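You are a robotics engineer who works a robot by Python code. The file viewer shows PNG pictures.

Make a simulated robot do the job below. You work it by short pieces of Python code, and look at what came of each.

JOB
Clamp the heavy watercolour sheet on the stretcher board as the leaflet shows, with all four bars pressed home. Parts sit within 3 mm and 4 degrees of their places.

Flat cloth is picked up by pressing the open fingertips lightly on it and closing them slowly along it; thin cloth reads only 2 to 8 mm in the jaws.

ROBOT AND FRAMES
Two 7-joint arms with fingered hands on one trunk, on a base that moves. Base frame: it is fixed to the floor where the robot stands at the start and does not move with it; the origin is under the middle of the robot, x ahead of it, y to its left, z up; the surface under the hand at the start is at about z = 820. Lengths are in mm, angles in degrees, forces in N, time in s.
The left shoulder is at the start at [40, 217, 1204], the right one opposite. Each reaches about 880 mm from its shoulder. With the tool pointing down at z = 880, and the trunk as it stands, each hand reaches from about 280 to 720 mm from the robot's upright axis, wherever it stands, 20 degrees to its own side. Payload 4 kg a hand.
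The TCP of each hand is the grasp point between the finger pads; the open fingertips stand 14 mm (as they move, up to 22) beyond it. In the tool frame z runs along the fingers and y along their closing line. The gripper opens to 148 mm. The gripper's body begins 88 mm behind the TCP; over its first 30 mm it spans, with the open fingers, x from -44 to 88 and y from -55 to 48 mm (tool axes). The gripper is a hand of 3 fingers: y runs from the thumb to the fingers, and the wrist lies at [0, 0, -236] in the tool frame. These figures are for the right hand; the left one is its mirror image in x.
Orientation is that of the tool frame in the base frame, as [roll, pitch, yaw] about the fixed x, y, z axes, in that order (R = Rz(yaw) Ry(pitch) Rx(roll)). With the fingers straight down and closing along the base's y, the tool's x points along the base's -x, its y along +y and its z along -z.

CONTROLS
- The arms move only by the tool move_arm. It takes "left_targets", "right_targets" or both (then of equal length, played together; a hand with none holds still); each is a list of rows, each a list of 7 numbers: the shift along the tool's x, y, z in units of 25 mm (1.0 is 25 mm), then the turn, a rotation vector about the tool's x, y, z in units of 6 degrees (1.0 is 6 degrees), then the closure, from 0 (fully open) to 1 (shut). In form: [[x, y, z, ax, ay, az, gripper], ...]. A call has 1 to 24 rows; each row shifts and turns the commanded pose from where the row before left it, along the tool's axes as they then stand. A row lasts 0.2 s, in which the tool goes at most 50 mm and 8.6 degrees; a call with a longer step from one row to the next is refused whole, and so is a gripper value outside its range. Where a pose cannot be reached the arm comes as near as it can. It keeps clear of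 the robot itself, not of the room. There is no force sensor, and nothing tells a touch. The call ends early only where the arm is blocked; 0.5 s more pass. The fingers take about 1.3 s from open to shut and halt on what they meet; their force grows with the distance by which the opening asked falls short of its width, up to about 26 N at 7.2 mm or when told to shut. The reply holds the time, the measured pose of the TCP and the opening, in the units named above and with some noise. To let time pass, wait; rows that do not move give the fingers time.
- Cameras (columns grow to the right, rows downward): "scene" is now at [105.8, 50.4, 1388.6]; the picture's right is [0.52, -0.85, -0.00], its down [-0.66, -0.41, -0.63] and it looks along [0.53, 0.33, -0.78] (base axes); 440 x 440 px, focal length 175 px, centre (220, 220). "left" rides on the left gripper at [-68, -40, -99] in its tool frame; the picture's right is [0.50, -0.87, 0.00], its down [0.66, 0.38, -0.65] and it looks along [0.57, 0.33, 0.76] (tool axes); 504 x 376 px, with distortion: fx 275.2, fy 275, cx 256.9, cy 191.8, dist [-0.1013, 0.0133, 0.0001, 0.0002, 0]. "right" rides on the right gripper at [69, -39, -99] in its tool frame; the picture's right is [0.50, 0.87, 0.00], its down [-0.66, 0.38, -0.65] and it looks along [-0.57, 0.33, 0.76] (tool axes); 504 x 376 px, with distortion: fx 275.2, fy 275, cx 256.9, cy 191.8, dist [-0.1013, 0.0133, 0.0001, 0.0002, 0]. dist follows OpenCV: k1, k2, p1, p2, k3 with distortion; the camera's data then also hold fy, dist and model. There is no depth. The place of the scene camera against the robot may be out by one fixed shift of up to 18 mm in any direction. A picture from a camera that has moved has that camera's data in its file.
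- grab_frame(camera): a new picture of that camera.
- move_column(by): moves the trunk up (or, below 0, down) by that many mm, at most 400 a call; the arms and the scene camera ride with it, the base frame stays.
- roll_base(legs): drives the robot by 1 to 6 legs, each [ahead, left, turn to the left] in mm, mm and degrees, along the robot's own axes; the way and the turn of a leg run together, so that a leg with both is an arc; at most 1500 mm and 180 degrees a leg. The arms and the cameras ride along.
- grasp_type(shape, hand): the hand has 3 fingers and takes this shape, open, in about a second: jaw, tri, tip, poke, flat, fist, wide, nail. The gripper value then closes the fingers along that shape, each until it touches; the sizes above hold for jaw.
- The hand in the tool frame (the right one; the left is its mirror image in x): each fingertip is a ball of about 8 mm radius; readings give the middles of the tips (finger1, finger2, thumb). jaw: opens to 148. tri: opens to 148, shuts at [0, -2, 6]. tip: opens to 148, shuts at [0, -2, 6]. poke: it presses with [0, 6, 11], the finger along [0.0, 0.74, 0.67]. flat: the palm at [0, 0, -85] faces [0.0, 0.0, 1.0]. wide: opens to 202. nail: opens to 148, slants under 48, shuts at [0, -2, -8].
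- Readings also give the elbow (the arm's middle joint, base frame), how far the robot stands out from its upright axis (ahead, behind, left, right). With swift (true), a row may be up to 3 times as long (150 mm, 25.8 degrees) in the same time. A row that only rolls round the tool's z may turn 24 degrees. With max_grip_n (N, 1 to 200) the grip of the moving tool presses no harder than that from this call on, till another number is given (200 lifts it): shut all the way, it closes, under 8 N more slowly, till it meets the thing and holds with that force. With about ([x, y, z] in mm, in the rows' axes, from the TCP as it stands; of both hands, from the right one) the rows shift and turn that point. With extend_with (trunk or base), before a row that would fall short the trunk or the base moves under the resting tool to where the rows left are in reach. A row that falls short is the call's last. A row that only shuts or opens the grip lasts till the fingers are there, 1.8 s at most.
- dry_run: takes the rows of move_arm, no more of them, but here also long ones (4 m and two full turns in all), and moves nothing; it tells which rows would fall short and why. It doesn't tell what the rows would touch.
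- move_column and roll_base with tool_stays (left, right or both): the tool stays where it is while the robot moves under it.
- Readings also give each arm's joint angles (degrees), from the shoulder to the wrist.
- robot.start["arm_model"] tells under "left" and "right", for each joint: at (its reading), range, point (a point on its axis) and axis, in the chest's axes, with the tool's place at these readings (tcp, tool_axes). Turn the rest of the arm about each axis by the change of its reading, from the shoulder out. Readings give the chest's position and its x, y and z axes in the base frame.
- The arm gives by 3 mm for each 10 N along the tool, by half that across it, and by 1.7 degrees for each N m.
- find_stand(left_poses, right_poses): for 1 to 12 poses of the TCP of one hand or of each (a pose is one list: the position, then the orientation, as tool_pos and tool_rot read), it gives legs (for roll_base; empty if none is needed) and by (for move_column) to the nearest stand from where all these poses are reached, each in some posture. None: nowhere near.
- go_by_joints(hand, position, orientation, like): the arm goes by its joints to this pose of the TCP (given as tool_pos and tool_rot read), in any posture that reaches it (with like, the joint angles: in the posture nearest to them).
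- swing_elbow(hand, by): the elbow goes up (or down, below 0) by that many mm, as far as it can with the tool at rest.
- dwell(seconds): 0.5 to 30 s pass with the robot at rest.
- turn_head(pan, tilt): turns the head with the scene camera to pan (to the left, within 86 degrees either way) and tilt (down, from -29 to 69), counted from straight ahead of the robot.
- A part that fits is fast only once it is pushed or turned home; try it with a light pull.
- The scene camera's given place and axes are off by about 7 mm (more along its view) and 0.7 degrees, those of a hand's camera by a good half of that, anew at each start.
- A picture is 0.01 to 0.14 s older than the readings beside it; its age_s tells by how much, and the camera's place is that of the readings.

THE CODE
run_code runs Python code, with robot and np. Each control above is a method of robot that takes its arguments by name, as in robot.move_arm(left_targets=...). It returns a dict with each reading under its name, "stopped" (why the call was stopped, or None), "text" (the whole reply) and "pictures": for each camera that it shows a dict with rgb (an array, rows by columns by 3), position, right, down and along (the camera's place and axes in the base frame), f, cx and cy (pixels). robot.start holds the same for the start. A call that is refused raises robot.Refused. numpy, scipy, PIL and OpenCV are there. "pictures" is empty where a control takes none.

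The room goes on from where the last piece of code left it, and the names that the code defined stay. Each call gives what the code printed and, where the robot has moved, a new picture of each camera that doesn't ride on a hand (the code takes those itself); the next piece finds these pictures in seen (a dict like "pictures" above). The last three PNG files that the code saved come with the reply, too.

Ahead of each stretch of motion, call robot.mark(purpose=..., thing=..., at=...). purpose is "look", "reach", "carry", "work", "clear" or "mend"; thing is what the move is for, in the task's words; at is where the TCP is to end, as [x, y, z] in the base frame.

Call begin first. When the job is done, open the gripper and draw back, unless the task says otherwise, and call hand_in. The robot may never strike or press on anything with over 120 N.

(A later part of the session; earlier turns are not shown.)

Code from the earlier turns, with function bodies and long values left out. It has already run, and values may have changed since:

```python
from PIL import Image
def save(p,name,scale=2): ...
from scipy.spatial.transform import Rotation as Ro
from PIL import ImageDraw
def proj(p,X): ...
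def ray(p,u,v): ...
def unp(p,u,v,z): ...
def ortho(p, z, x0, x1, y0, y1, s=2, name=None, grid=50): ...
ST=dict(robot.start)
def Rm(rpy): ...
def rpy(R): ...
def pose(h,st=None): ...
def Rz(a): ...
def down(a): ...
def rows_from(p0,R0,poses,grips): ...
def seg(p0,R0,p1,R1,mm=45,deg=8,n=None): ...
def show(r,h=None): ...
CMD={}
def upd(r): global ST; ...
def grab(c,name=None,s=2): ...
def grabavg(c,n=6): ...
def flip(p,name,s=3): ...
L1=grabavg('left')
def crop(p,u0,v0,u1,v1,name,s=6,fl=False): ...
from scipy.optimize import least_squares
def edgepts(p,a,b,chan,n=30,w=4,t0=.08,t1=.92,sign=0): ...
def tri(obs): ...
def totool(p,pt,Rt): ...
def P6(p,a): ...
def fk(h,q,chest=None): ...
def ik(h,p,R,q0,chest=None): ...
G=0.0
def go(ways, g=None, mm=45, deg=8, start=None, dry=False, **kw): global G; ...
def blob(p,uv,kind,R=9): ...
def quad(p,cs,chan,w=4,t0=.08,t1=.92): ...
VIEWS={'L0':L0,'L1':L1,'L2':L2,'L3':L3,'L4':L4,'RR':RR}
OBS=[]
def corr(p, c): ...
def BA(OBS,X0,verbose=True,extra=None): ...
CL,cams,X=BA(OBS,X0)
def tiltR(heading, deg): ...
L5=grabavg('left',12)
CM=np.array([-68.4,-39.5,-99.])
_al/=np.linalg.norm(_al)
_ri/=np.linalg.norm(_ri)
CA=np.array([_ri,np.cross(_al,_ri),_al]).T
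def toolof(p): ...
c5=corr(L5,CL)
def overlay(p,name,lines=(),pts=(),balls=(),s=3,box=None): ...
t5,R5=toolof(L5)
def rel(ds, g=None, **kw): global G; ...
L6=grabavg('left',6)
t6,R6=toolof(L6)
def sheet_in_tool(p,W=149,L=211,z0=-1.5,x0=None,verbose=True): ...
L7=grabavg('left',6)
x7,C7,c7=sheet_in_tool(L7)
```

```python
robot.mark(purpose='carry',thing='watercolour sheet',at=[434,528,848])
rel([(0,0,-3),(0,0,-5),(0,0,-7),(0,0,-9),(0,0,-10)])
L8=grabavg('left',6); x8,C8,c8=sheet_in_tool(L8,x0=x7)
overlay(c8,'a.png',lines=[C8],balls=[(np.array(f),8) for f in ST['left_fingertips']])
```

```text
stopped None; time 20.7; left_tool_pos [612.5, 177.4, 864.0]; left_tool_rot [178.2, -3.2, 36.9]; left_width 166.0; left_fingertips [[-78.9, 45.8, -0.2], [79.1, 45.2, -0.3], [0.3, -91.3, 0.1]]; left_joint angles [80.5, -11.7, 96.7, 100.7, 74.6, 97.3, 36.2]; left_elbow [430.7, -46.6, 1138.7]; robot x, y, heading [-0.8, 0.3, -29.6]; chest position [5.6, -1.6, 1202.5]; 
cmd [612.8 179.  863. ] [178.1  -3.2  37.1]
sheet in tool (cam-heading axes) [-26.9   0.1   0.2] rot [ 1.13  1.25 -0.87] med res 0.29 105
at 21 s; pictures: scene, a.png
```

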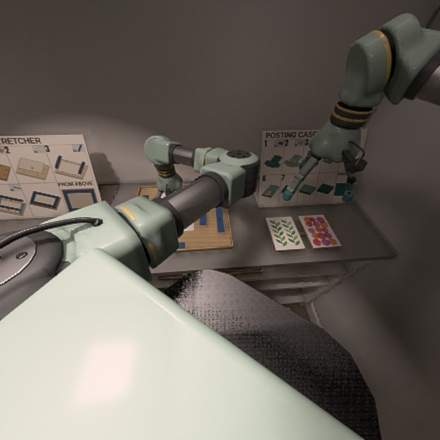

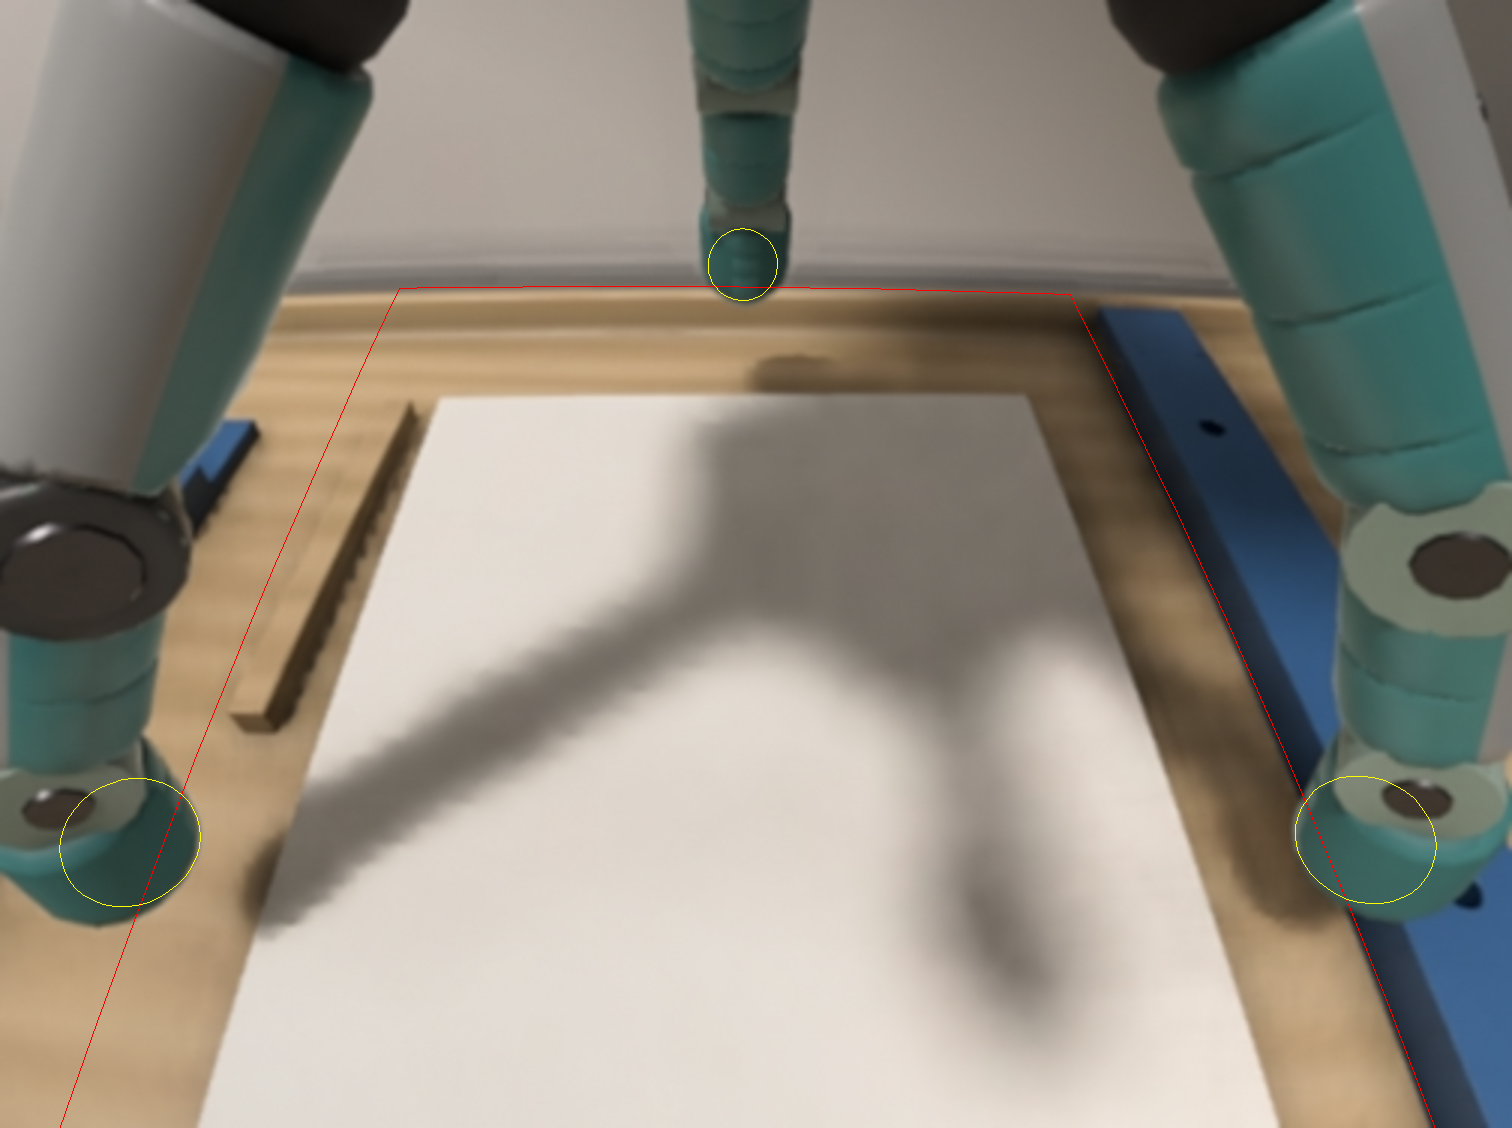

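```python
def fc(p,box,s=6): 
    a=p['rgb'][::-1,::-1][box[1]:box[3],box[0]:box[2]]
    a=(255*(a/255.)**0.7).astype(np.uint8)
    return np.array(Image.fromarray(a).resize((a.shape[1]*s,a.shape[0]*s),Image.BICUBIC))
rowsim=[np.hstack([fc(p,(0,240,85,320)),fc(p,(215,45,285,125)),fc(p,(419,240,504,320))]) for p in (L6,L7,L8)]
Image.fromarray(np.vstack(rowsim)).save('a.png')
for nm,p,z0 in (('L5',L5,45),('L6',L6,-1),('L7',L7,0),('L8',L8,32)):
    x,C,c=sheet_in_tool(p,z0=z0,x0=np.r_[Rz(30)@[-19,0,0]+[0,0,z0],0,0,0]); t,R=toolof(p); print(nm,(t+C@R.T).round(1).tolist())
```

```text
sheet in tool (cam-heading axes) [-19.5  -0.9  44. ] rot [ 0.25  0.14 -0.23] med res 0.04 103
L5 [[499.6, 88.2, 824.4], [708.5, 114.4, 838.7], [690.0, 262.2, 838.8], [481.1, 236.1, 824.5]]
sheet in tool (cam-heading axes) [-18.9  -2.1  -2.2] rot [ 0.14  0.2  -0.22] med res 0.1 106
L6 [[501.2, 88.2, 824.2], [710.1, 114.3, 838.5], [691.6, 262.1, 838.8], [482.7, 236.1, 824.5]]
sheet in tool (cam-heading axes) [-21.6  -0.4  -0.2] rot [ 0.09  0.12 -0.86] med res 0.08 105
L7 [[499.7, 87.0, 824.8], [708.3, 115.8, 838.5], [687.8, 263.4, 838.7], [479.3, 234.6, 825.0]]
sheet in tool (cam-heading axes) [-22.7  -1.7  30.3] rot [ 0.09 -0.04 -0.58] med res 0.06 101
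L8 [[496.9, 88.3, 824.2], [705.6, 116.0, 837.8], [686.0, 263.7, 838.0], [477.2, 236.0, 824.4]]
at 21 s; pictures: a.png
```

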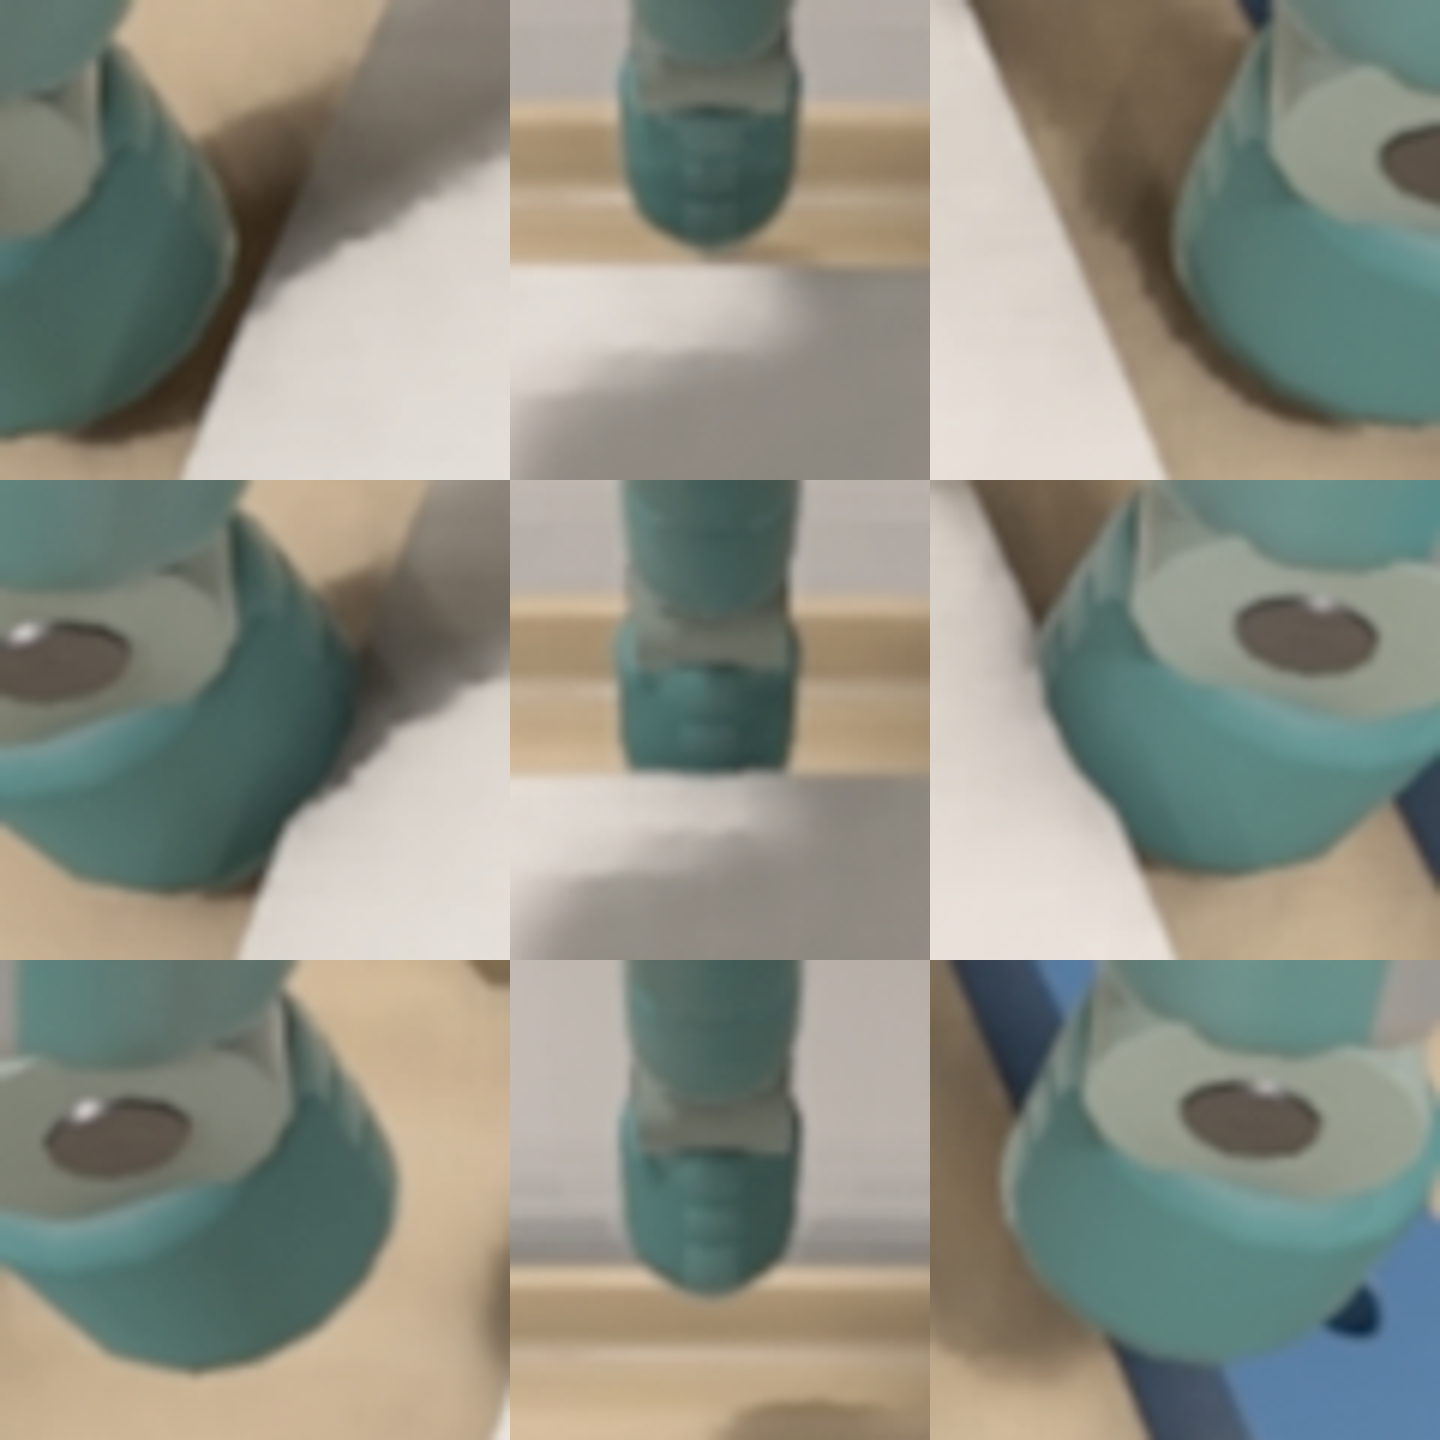

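```python
def fl(u,v,s=3): return 503.5-u/s,375.5-v/s
def joint(p,uv,which,off):
    c=totool(corr(p,CL),*toolof(p))
    az={'f1':150,'th':-90}[which]; er=np.array([np.cos(np.radians(az)),np.sin(np.radians(az)),0]); en=np.array([-er[1],er[0],0]); en*=np.sign(en@c['position'])
    d=ray(c,*uv); o=c['position']; Xx=o+d*(off-o@en)/(d@en); return round(Xx@er,1),round(Xx[2],1)
c=totool(corr(L8,CL),*toolof(L8)); print([ (np.array([503.5,375.5])-proj(c,f))*3 for f in ST['left_fingertips']])
for off in (7,8,9,10):
    print(off,'L8 left DIP',joint(L8,fl(58.5,808.5),'th',off),'PIP',joint(L8,fl(72,572),'th',off),'| right DIP',joint(L8,fl(1417,799),'f1',off),'PIP',joint(L8,fl(1460,566),'f1',off))
    print('   jaw DIP',joint(L1,fl(177,794),'th',off),joint(L1,fl(1319,790),'f1',off),'PIP',joint(L1,fl(1376,572),'f1',off))
crop(L8,395,110,470,260,'a.png',8,False)
c5=corr(L5,CL); c6=corr(L6,CL); c8=corr(L8,CL)
print('stick near end top right',tri([(c5,*fl(297,752)),(c6,*fl(166,610)),(c8,*fl(265,716))]))
print('stick near end bottom right',tri([(c5,*fl(306,767)),(c6,*fl(184,634)),(c8,*fl(277,731))]))
for nm,a,b in (('top R',297,752),('top L',262,752),('bot R',306,767),('bot L',272,767),('far top R',425,443)):
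    print(nm,[unp(c5,*fl(a,b),z).round(1) for z in (823.5,829,831)])
```

```text
[array([1363.79639487,  838.91794982]), array([742.82891493, 265.19720813]), array([132.07875741, 841.53156186])]
7 L8 left DIP (np.float64(88.1), np.float64(-20.9)) PIP (np.float64(70.0), np.float64(-49.1)) | right DIP (np.float64(85.9), np.float64(-20.6)) PIP (np.float64(71.4), np.float64(-50.6))
   jaw DIP (np.float64(78.4), np.float64(-15.0)) (np.float64(78.0), np.float64(-15.2)) PIP (np.float64(66.5), np.float64(-46.9))
8 L8 left DIP (np.float64(87.4), np.float64(-22.2)) PIP (np.float64(69.5), np.float64(-49.9)) | right DIP (np.float64(85.2), np.float64(-21.8)) PIP (np.float64(71.0), np.float64(-51.4))
   jaw DIP (np.float64(77.8), np.float64(-16.3)) (np.float64(77.4), np.float64(-16.5)) PIP (np.float64(66.1), np.float64(-47.7))
9 L8 left DIP (np.float64(86.6), np.float64(-23.4)) PIP (np.float64(69.1), np.float64(-50.6)) | right DIP (np.float64(84.5), np.float64(-23.0)) PIP (np.float64(70.5), np.float64(-52.1))
   jaw DIP (np.float64(77.2), np.float64(-17.7)) (np.float64(76.8), np.float64(-17.8)) PIP (np.float64(65.7), np.float64(-48.5))
10 L8 left DIP (np.float64(85.9), np.float64(-24.6)) PIP (np.float64(68.7), np.float64(-51.4)) | right DIP (np.float64(83.7), np.float64(-24.2)) PIP (np.float64(70.0), np.float64(-52.9))
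   jaw DIP (np.float64(76.6), np.float64(-19.0)) (np.float64(76.2), np.float64(-19.1)) PIP (np.float64(65.2), np.float64(-49.3))
stick near end top right (array([593.4306074 , 261.41544333, 833.53738773]), [array([0.3, 0.1]), array([ 1. , -0.6]), array([-1.1,  0.4])])
stick near end bottom right (array([594.36682128, 262.75524183, 826.45958723]), [array([0.1, 0.5]), array([ 1.1, -0.6]), array([-0.9,  0. ])])
top R [array([598.5, 268.1, 823.5]), array([595.7, 264.3, 829. ]), array([594.7, 262.9, 831. ])]
top L [array([597.4, 275.6, 823.5]), array([594.6, 271.6, 829. ]), array([593.6, 270.1, 831. ])]
bot R [array([595.5, 264.5, 823.5]), array([592.8, 260.9, 829. ]), array([591.8, 259.6, 831. ])]
bot L [array([594.4, 271.7, 823.5]), array([591.7, 267.8, 829. ]), array([590.8, 266.4, 831. ])]
far top R [array([700.8, 280.8, 823.5]), array([694.2, 276.5, 829. ]), array([691.8, 275. , 831. ])]
at 21 s; pictures: a.png
```

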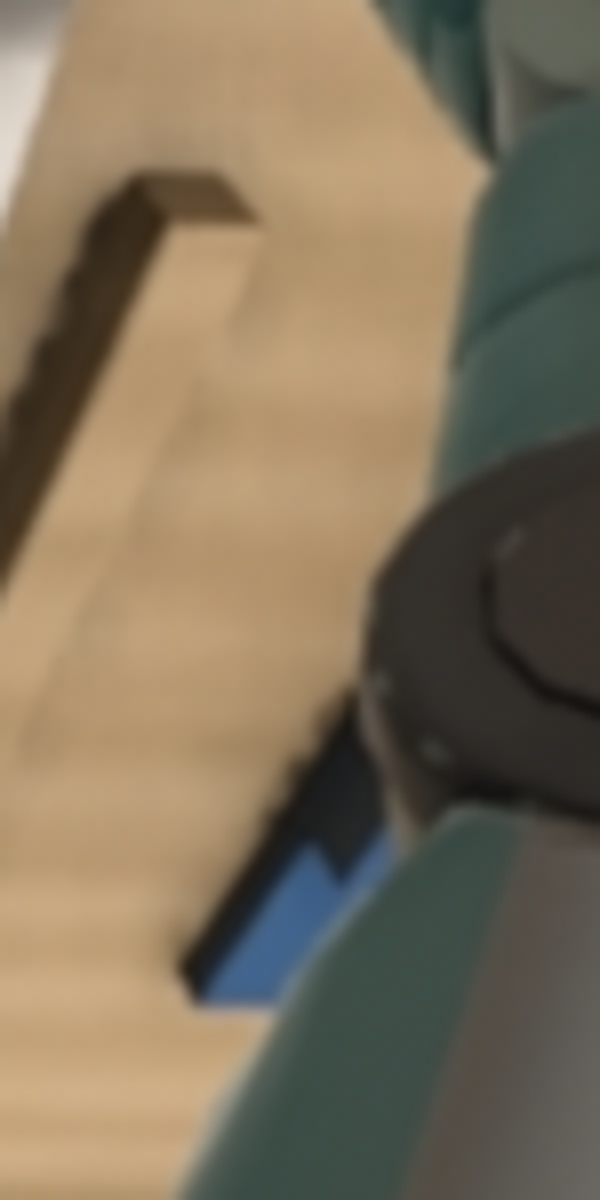

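```python
robot.mark(purpose='mend',thing='watercolour sheet',at=[623,180,835])
Q=Rz(30)
d=Q@np.array([9.1,-1.5,29.9]); 
w=Q@np.array([0,1.6,-0.55])   # about +Y(right): far side up
print((Ro.from_rotvec(w,degrees=True).apply(Q@[1,0,0])))
rel([(*(d*[.5,.5,.1]),*(w*.5),0.09),(*(d*[.5,.5,.2]),*(w*.5),0.09),(0,0,d[2]*.3),(0,0,d[2]*.25),(0,0,d[2]*.15)])
L9=grabavg('left',6); x9,C9,c9=sheet_in_tool(L9,x0=np.r_[Q@[-31.5,0,0],Q@[0,-1.6,0]]); print(toolof(L9)[0])
overlay(c9,'a.png',lines=[C9],balls=[(np.array(f),8) for f in ST['left_fingertips']])
```

```text
[ 0.87044682  0.49146999 -0.02792121]
stopped None; time 22.1; left_tool_pos [625.2, 181.9, 835.2]; left_tool_rot [177.2, -4.5, 37.8]; left_width 184.4; left_fingertips [[-85.7, 50.0, -5.7], [86.6, 49.7, -5.2], [0.4, -99.9, -5.6]]; left_joint angles [76.3, -10.6, 96.5, 97.2, 80.4, 95.6, 39.4]; left_elbow [430.9, -37.2, 1113.5]; robot x, y, heading [-0.8, 0.3, -29.6]; chest position [5.7, -1.5, 1202.5]; 
cmd [624.2 182.  833.9] [177.3  -4.6  37.7]
sheet in tool (cam-heading axes) [-33.3  -0.3  -0.6] rot [ 0.29 -1.44  0.18] med res 0.09 120
[623.16405349 180.08450895 833.20161986]
at 22 s; pictures: scene, a.png
```

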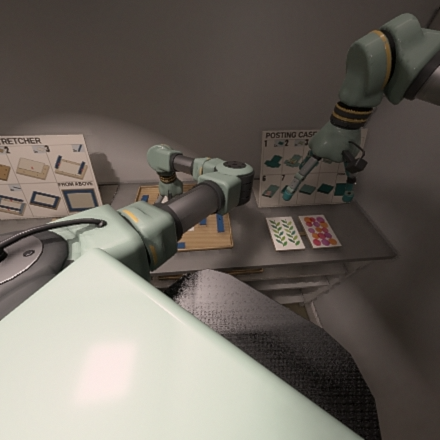

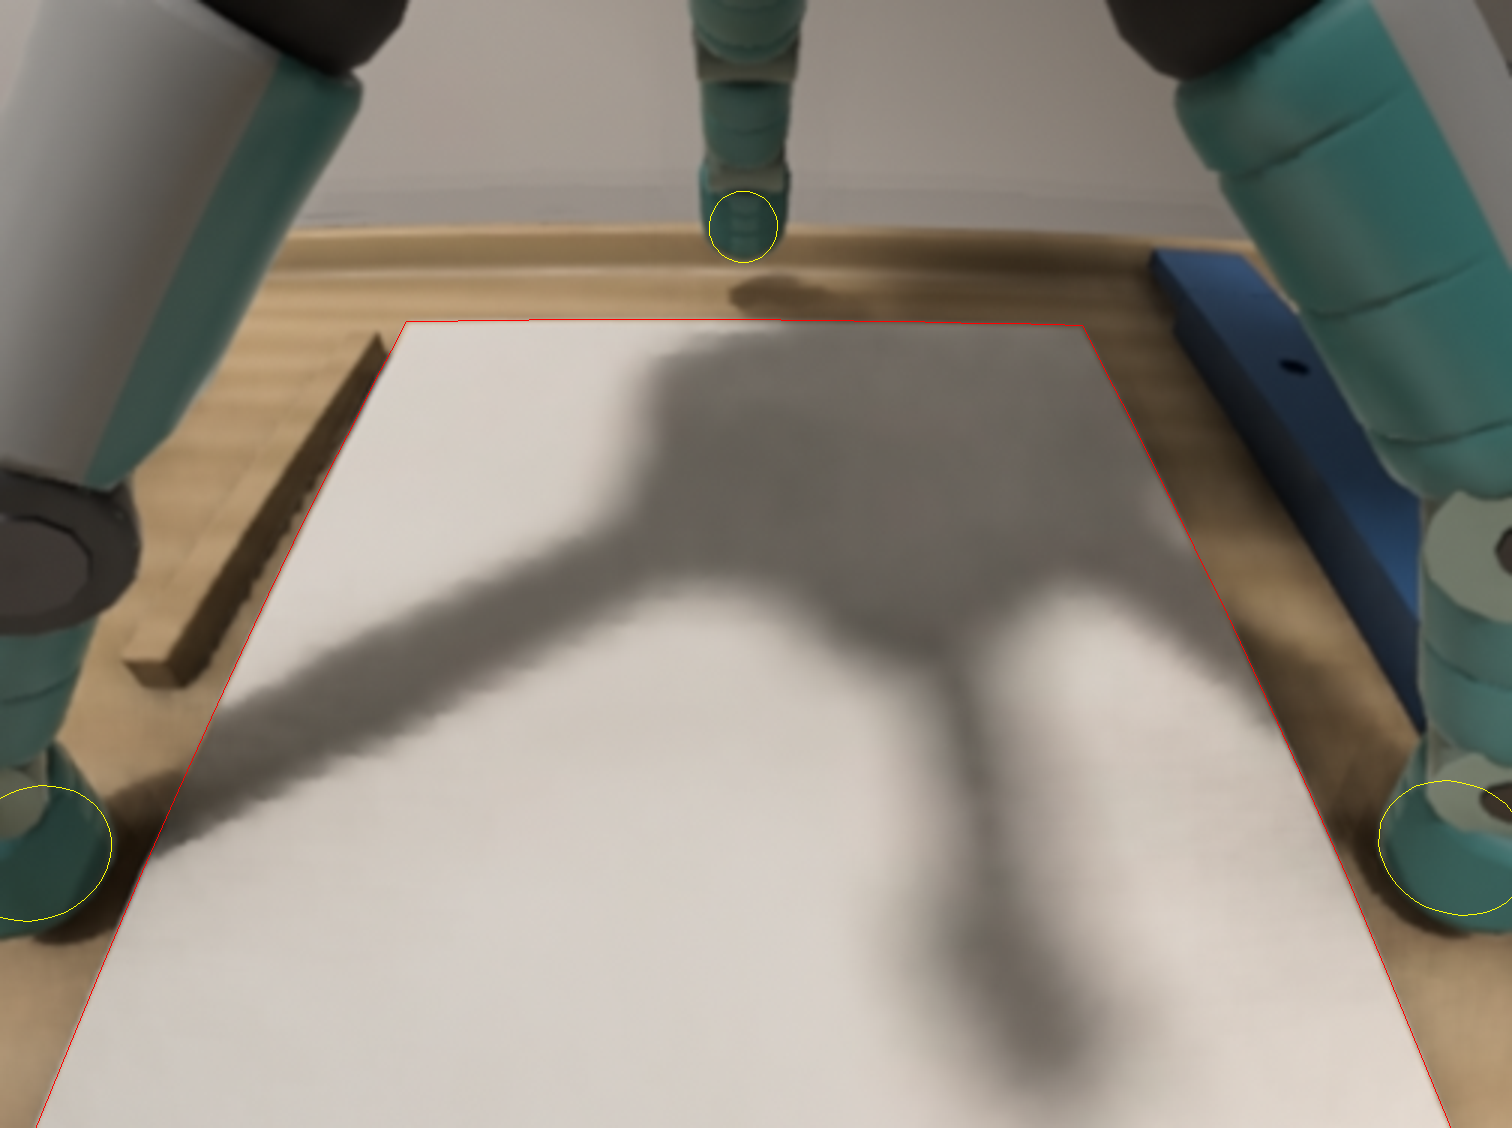

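```python
rel([(0,0,-0.5,0.12),(0,0,0,0.15),(0,0,0,0.19)],max_grip_n=4)
L10=grabavg('left',6); x10,C10,c10=sheet_in_tool(L10,x0=x9); print(toolof(L10)[0])
overlay(c10,'a.png',lines=[C10],balls=[(np.array(f),8) for f in ST['left_fingertips']])
rowsim=[np.hstack([fc(p,(0,240,85,320)),fc(p,(215,45,285,125)),fc(p,(419,240,504,320))]) for p in (L7,L10)]
Image.fromarray(np.vstack(rowsim)).save('b.png')
```

```text
stopped None; time 24.0; left_tool_pos [624.3, 181.8, 835.6]; left_tool_rot [177.2, -4.3, 37.8]; left_width 170.2; left_fingertips [[-80.0, 46.9, -0.1], [77.4, 44.9, 1.5], [-0.6, -93.3, -1.2]]; left_joint angles [76.4, -10.6, 96.5, 97.3, 80.0, 95.8, 39.3]; left_elbow [429.9, -39.2, 1117.6]; robot x, y, heading [-0.8, 0.3, -29.6]; chest position [5.1, -1.7, 1202.5]; 
cmd [624.2 182.  834.4] [177.3  -4.6  37.7]
sheet in tool (cam-heading axes) [-32.1  -0.1   0.8] rot [ 0.35 -1.24  0.07] med res 0.11 104
[623.25669456 179.66519197 835.85406904]
at 24 s; pictures: scene, a.png, b.png
```

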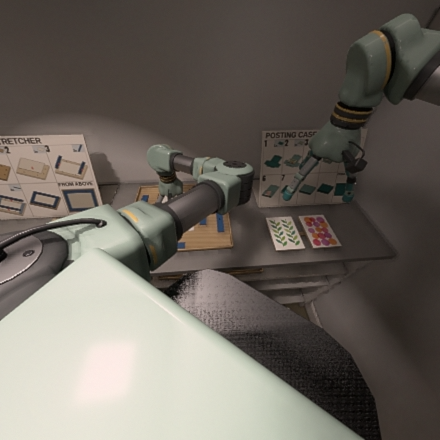

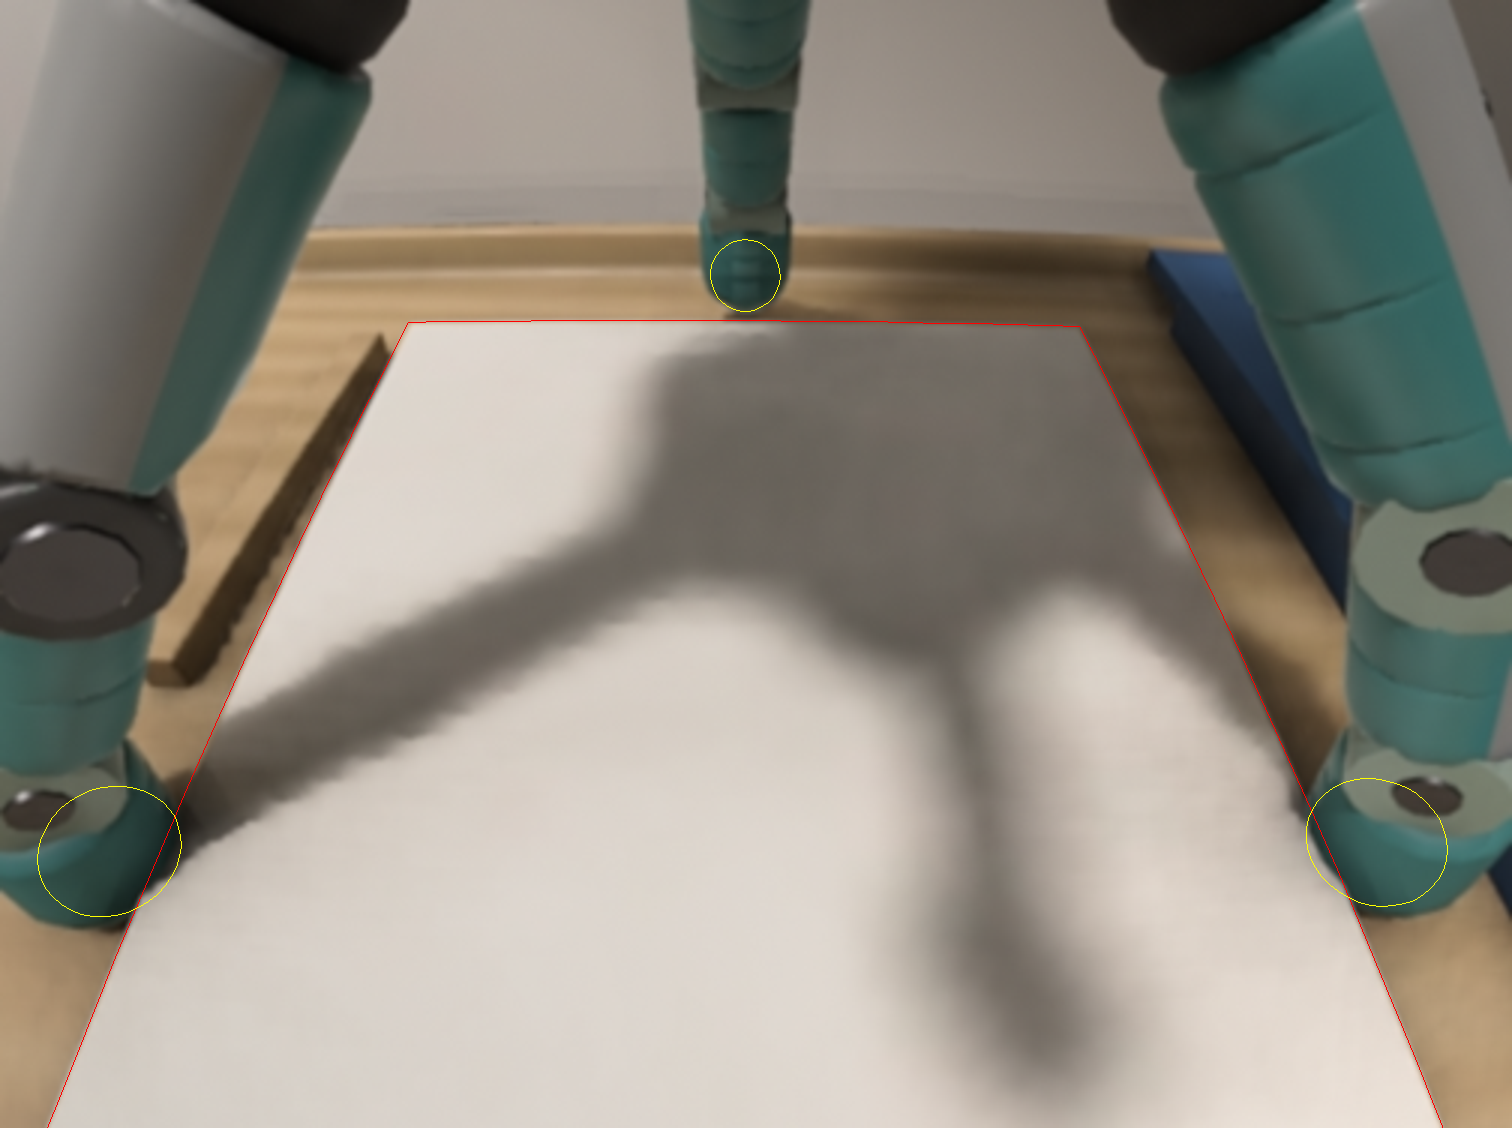

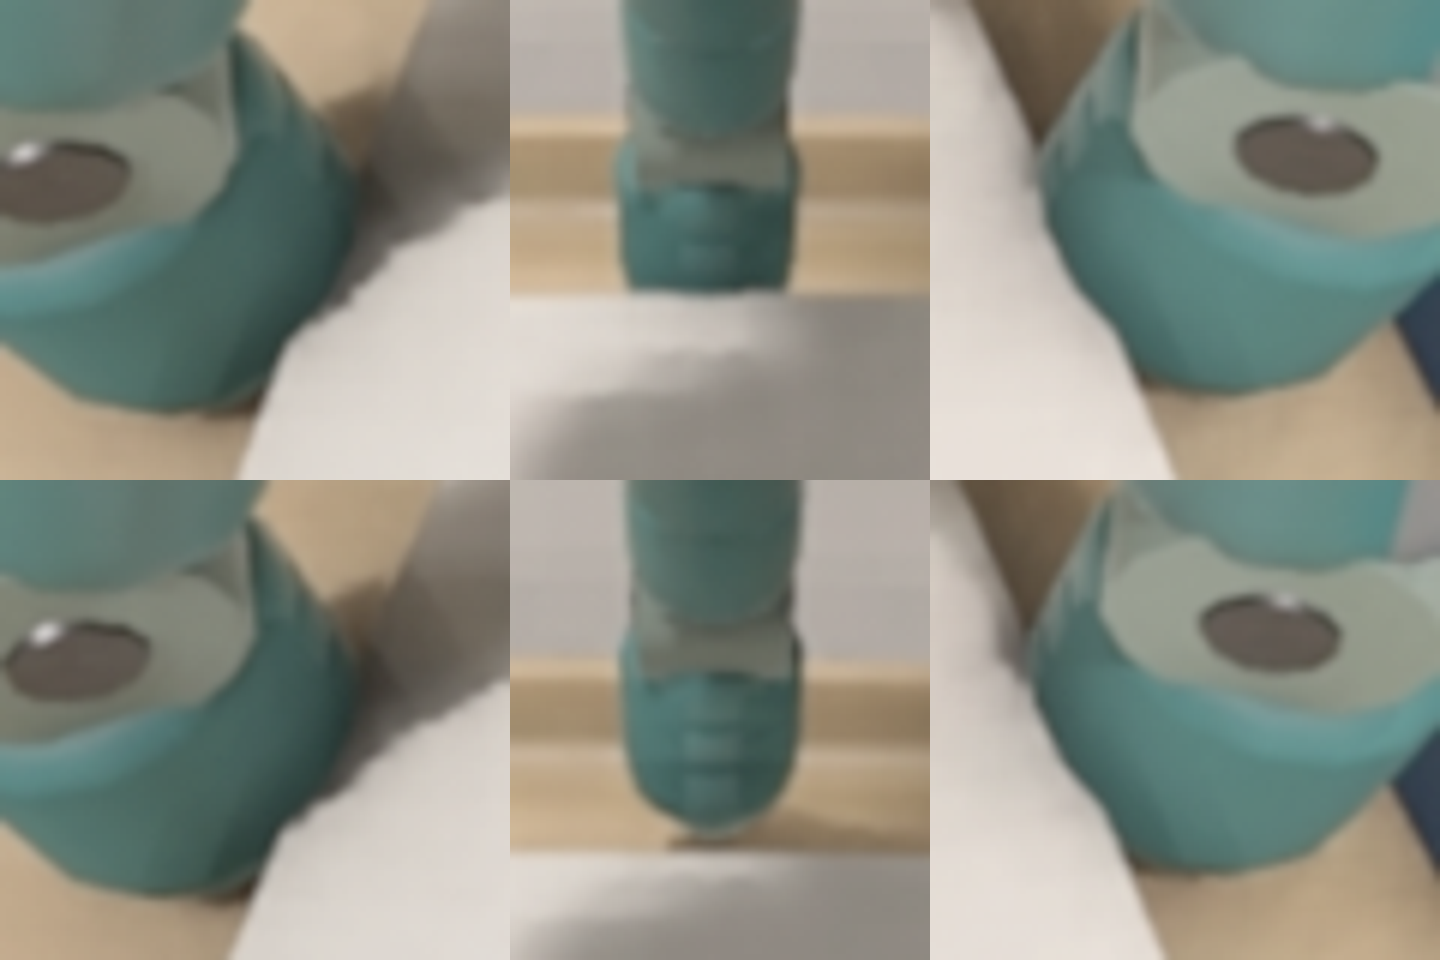

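```python
rel([(0,0,0,0.29)],max_grip_n=4)
L11=grabavg('left',6); x11,C11,c11=sheet_in_tool(L11,x0=x10); print(toolof(L11)[0])
overlay(c11,'a.png',lines=[C11],balls=[(np.array(f),8) for f in ST['left_fingertips']])
rowsim=[np.hstack([fc(p,(0,240,85,320)),fc(p,(215,55,285,135)),fc(p,(419,240,504,320))]) for p in (L10,L11)]
Image.fromarray(np.vstack(rowsim)).save('b.png')
```

```text
stopped None; time 24.4; left_tool_pos [624.3, 181.8, 835.6]; left_tool_rot [177.2, -4.3, 37.8]; left_width 170.8; left_fingertips [[-78.9, 46.9, -0.4], [75.9, 44.9, 1.7], [-0.6, -93.3, -1.2]]; left_joint angles [76.4, -10.6, 96.5, 97.2, 80.0, 95.8, 39.3]; left_elbow [429.9, -39.2, 1117.6]; robot x, y, heading [-0.8, 0.3, -29.6]; chest position [5.2, -1.7, 1202.5]; 
cmd [624.2 182.  834.4] [177.3  -4.6  37.7]
sheet in tool (cam-heading axes) [-32.1  -0.2   0.8] rot [ 0.36 -1.21  0.07] med res 0.1 103
[623.20900563 179.61976415 835.80333086]
at 24 s; pictures: scene, a.png, b.png
```

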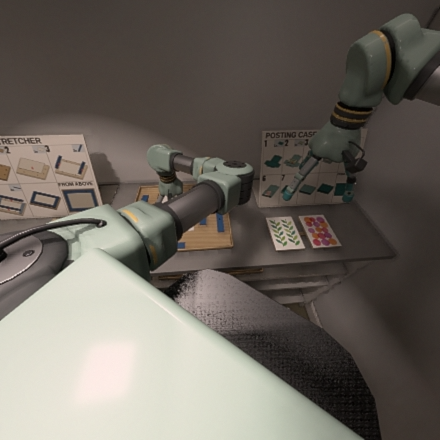

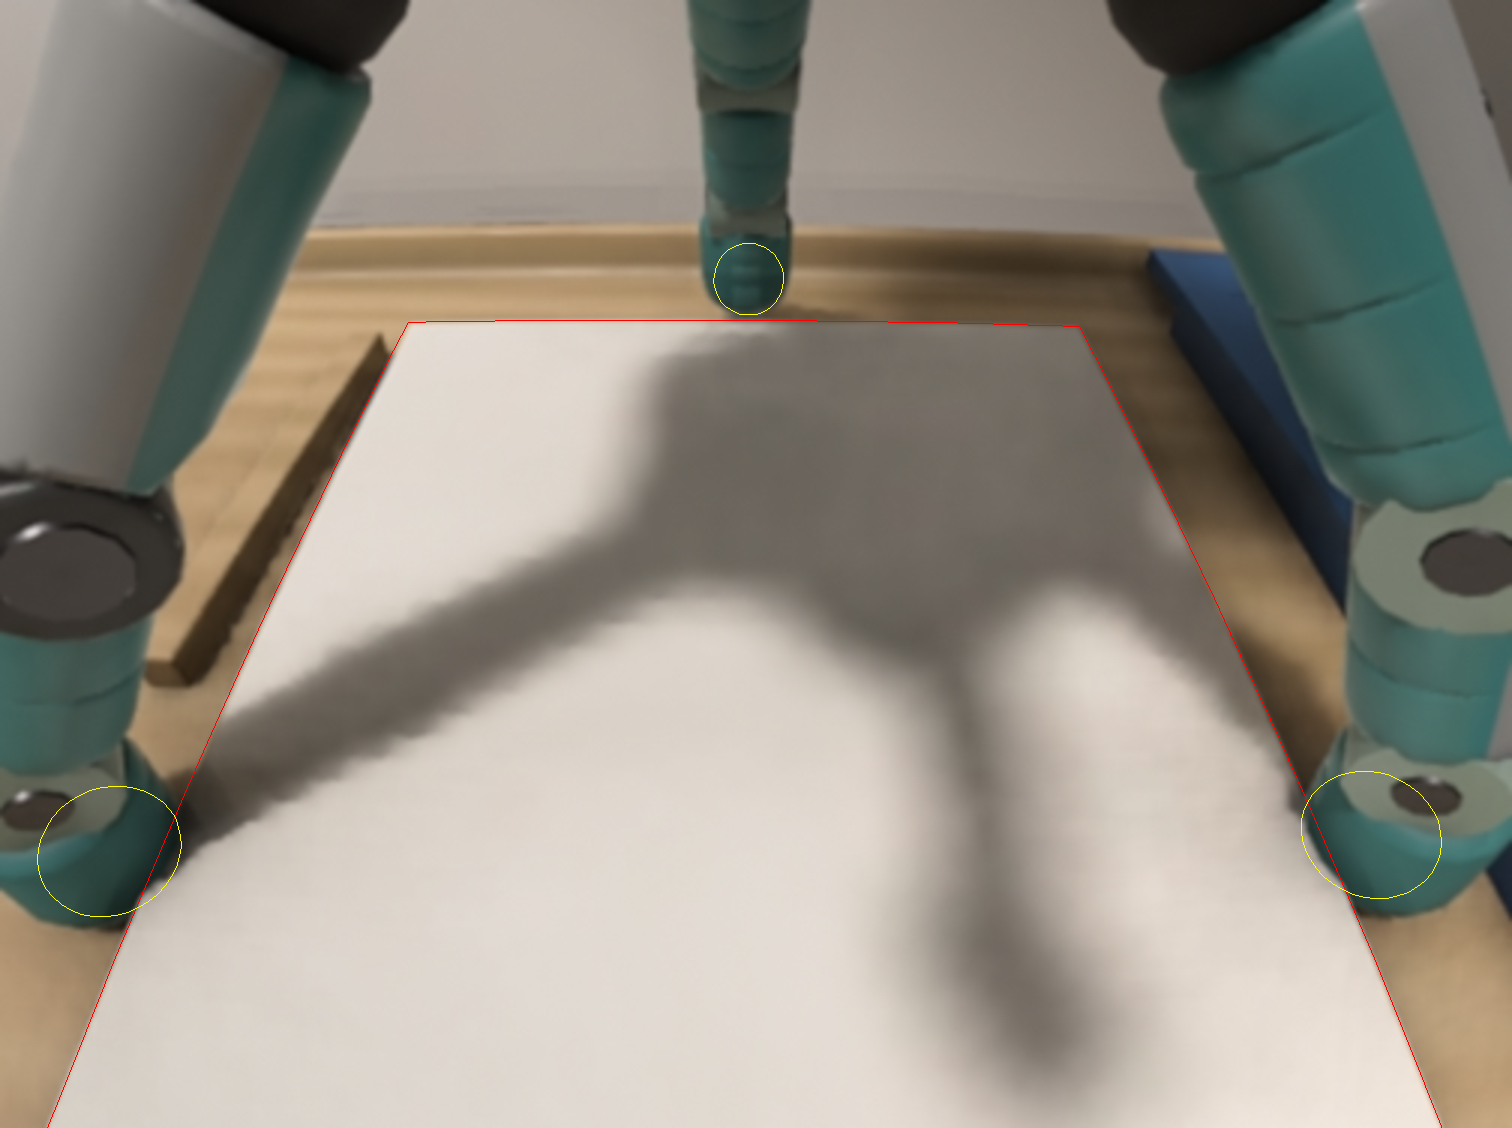

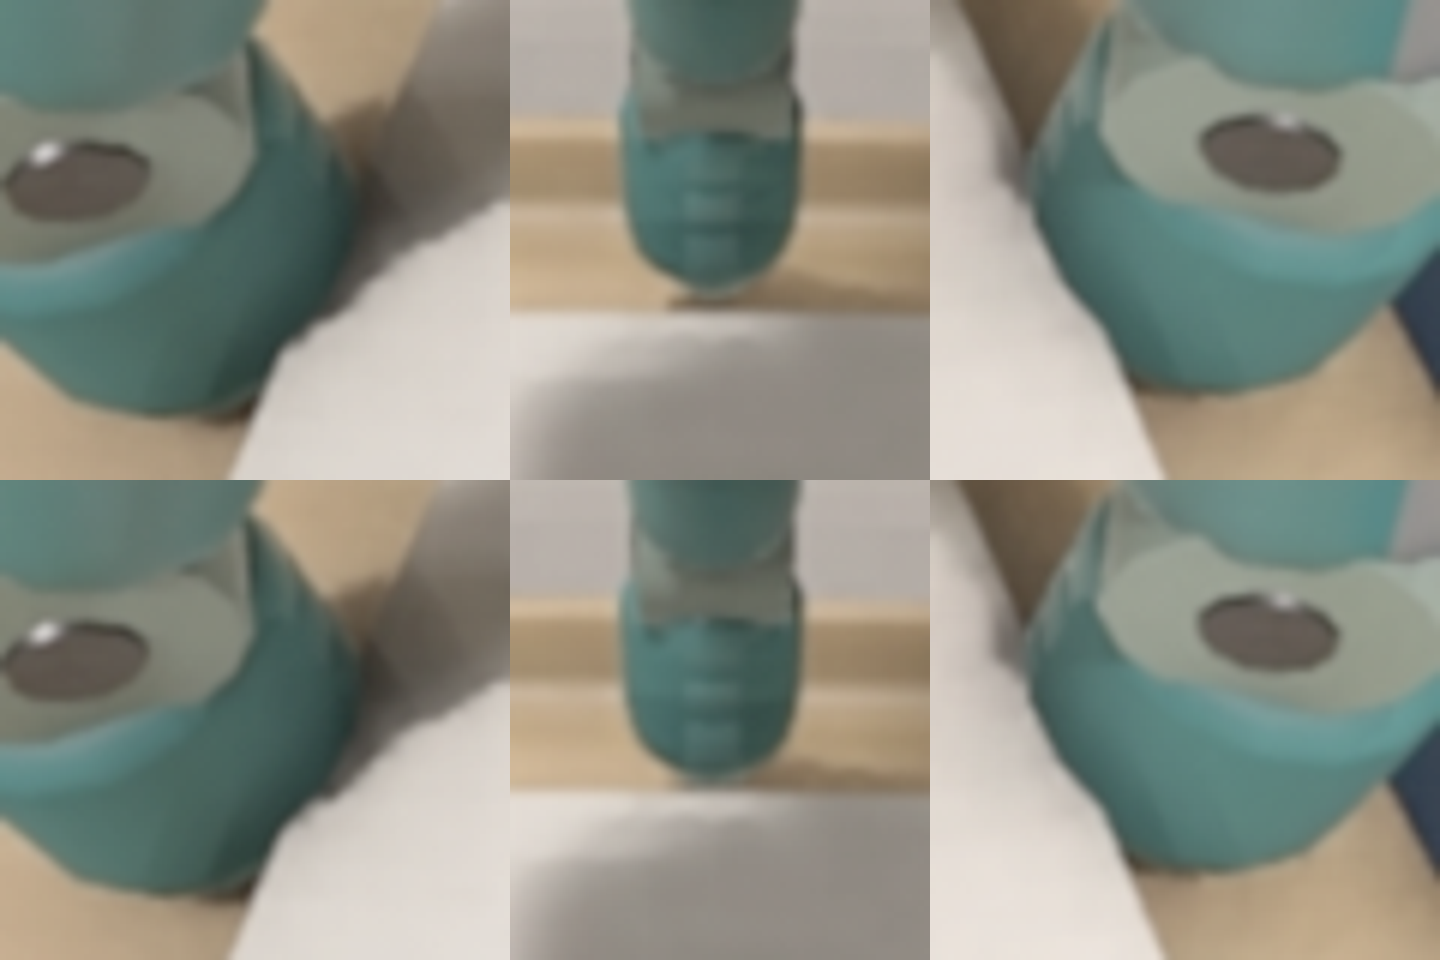

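```python
r=upd(robot.dwell(seconds=1.0)); show(r,'left')
L12=grabavg('left',4); x12,C12,c12=sheet_in_tool(L12,x0=x10); print(toolof(L12)[0])
rowsim=[np.hstack([fc(p,(0,240,85,320)),fc(p,(215,55,285,135)),fc(p,(419,240,504,320))]) for p in (L11,L12)]
Image.fromarray(np.vstack(rowsim)).save('b.png')
```

```text
stopped None; time 25.4; left_tool_pos [624.4, 181.8, 835.6]; left_tool_rot [177.2, -4.3, 37.8]; left_width 170.8; left_fingertips [[-78.9, 46.9, -0.4], [75.9, 44.9, 1.7], [-0.6, -93.3, -1.2]]; left_joint angles [76.4, -10.5, 96.5, 97.2, 80.0, 95.8, 39.3]; left_elbow [429.9, -39.2, 1117.6]; robot x, y, heading [-0.8, 0.3, -29.6]; chest position [5.2, -1.7, 1202.5]; 
sheet in tool (cam-heading axes) [-32.1  -0.2   0.8] rot [ 0.35 -1.21  0.08] med res 0.1 103
[623.22049812 179.72464072 835.8147946 ]
at 25 s; pictures: scene, b.png
```

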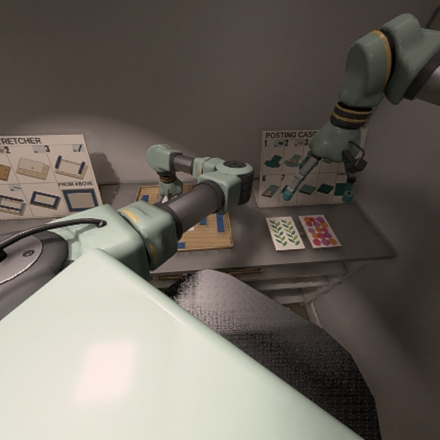

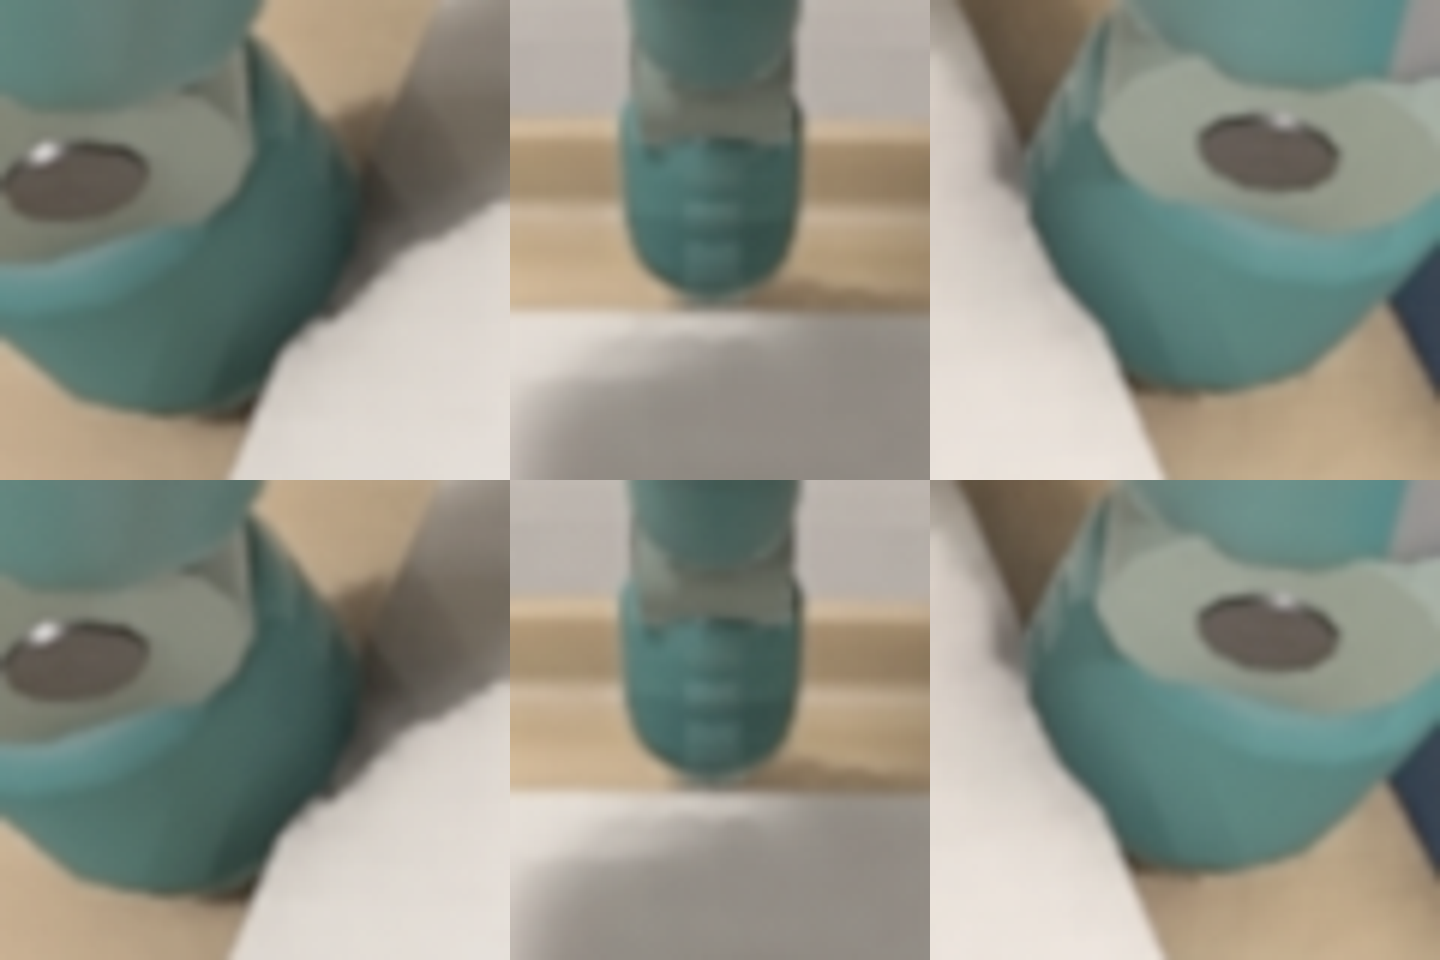

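```python
rel([(0,0,-2),(0,0,-2),(0,0,-2)],g=0.21)
L13=grabavg('left',2); x13,C13,c13=sheet_in_tool(L13,x0=x10+[0,0,2,0,0,0]); print(toolof(L13)[0])
overlay(c13,'a.png',lines=[C13],balls=[(np.array(f),8) for f in ST['left_fingertips']])
rowsim=[np.hstack([fc(p,(0,240,85,320)),fc(p,(215,55,285,135)),fc(p,(419,240,504,320))]) for p in (L12,L13)]
Image.fromarray(np.vstack(rowsim)).save('b.png')
```

```text
stopped None; time 26.7; left_tool_pos [624.2, 182.5, 839.7]; left_tool_rot [177.1, -4.5, 37.9]; left_width 159.3; left_fingertips [[-73.7, 43.3, 2.6], [75.3, 42.8, 2.3], [-0.1, -87.8, 2.7]]; left_joint angles [77.0, -10.8, 96.3, 98.0, 79.5, 96.0, 38.8]; left_elbow [430.4, -39.5, 1115.2]; robot x, y, heading [-0.8, 0.3, -29.6]; chest position [5.7, -1.5, 1202.5]; 
cmd [623.6 181.9 840.4] [177.3  -4.6  37.7]
sheet in tool (cam-heading axes) [-25.9  -0.7   5.5] rot [ 1.21 -3.22  1.65] med res 1.23 101
[622.7871445  179.35637013 840.3540666 ]
at 27 s; pictures: scene, a.png, b.png
```

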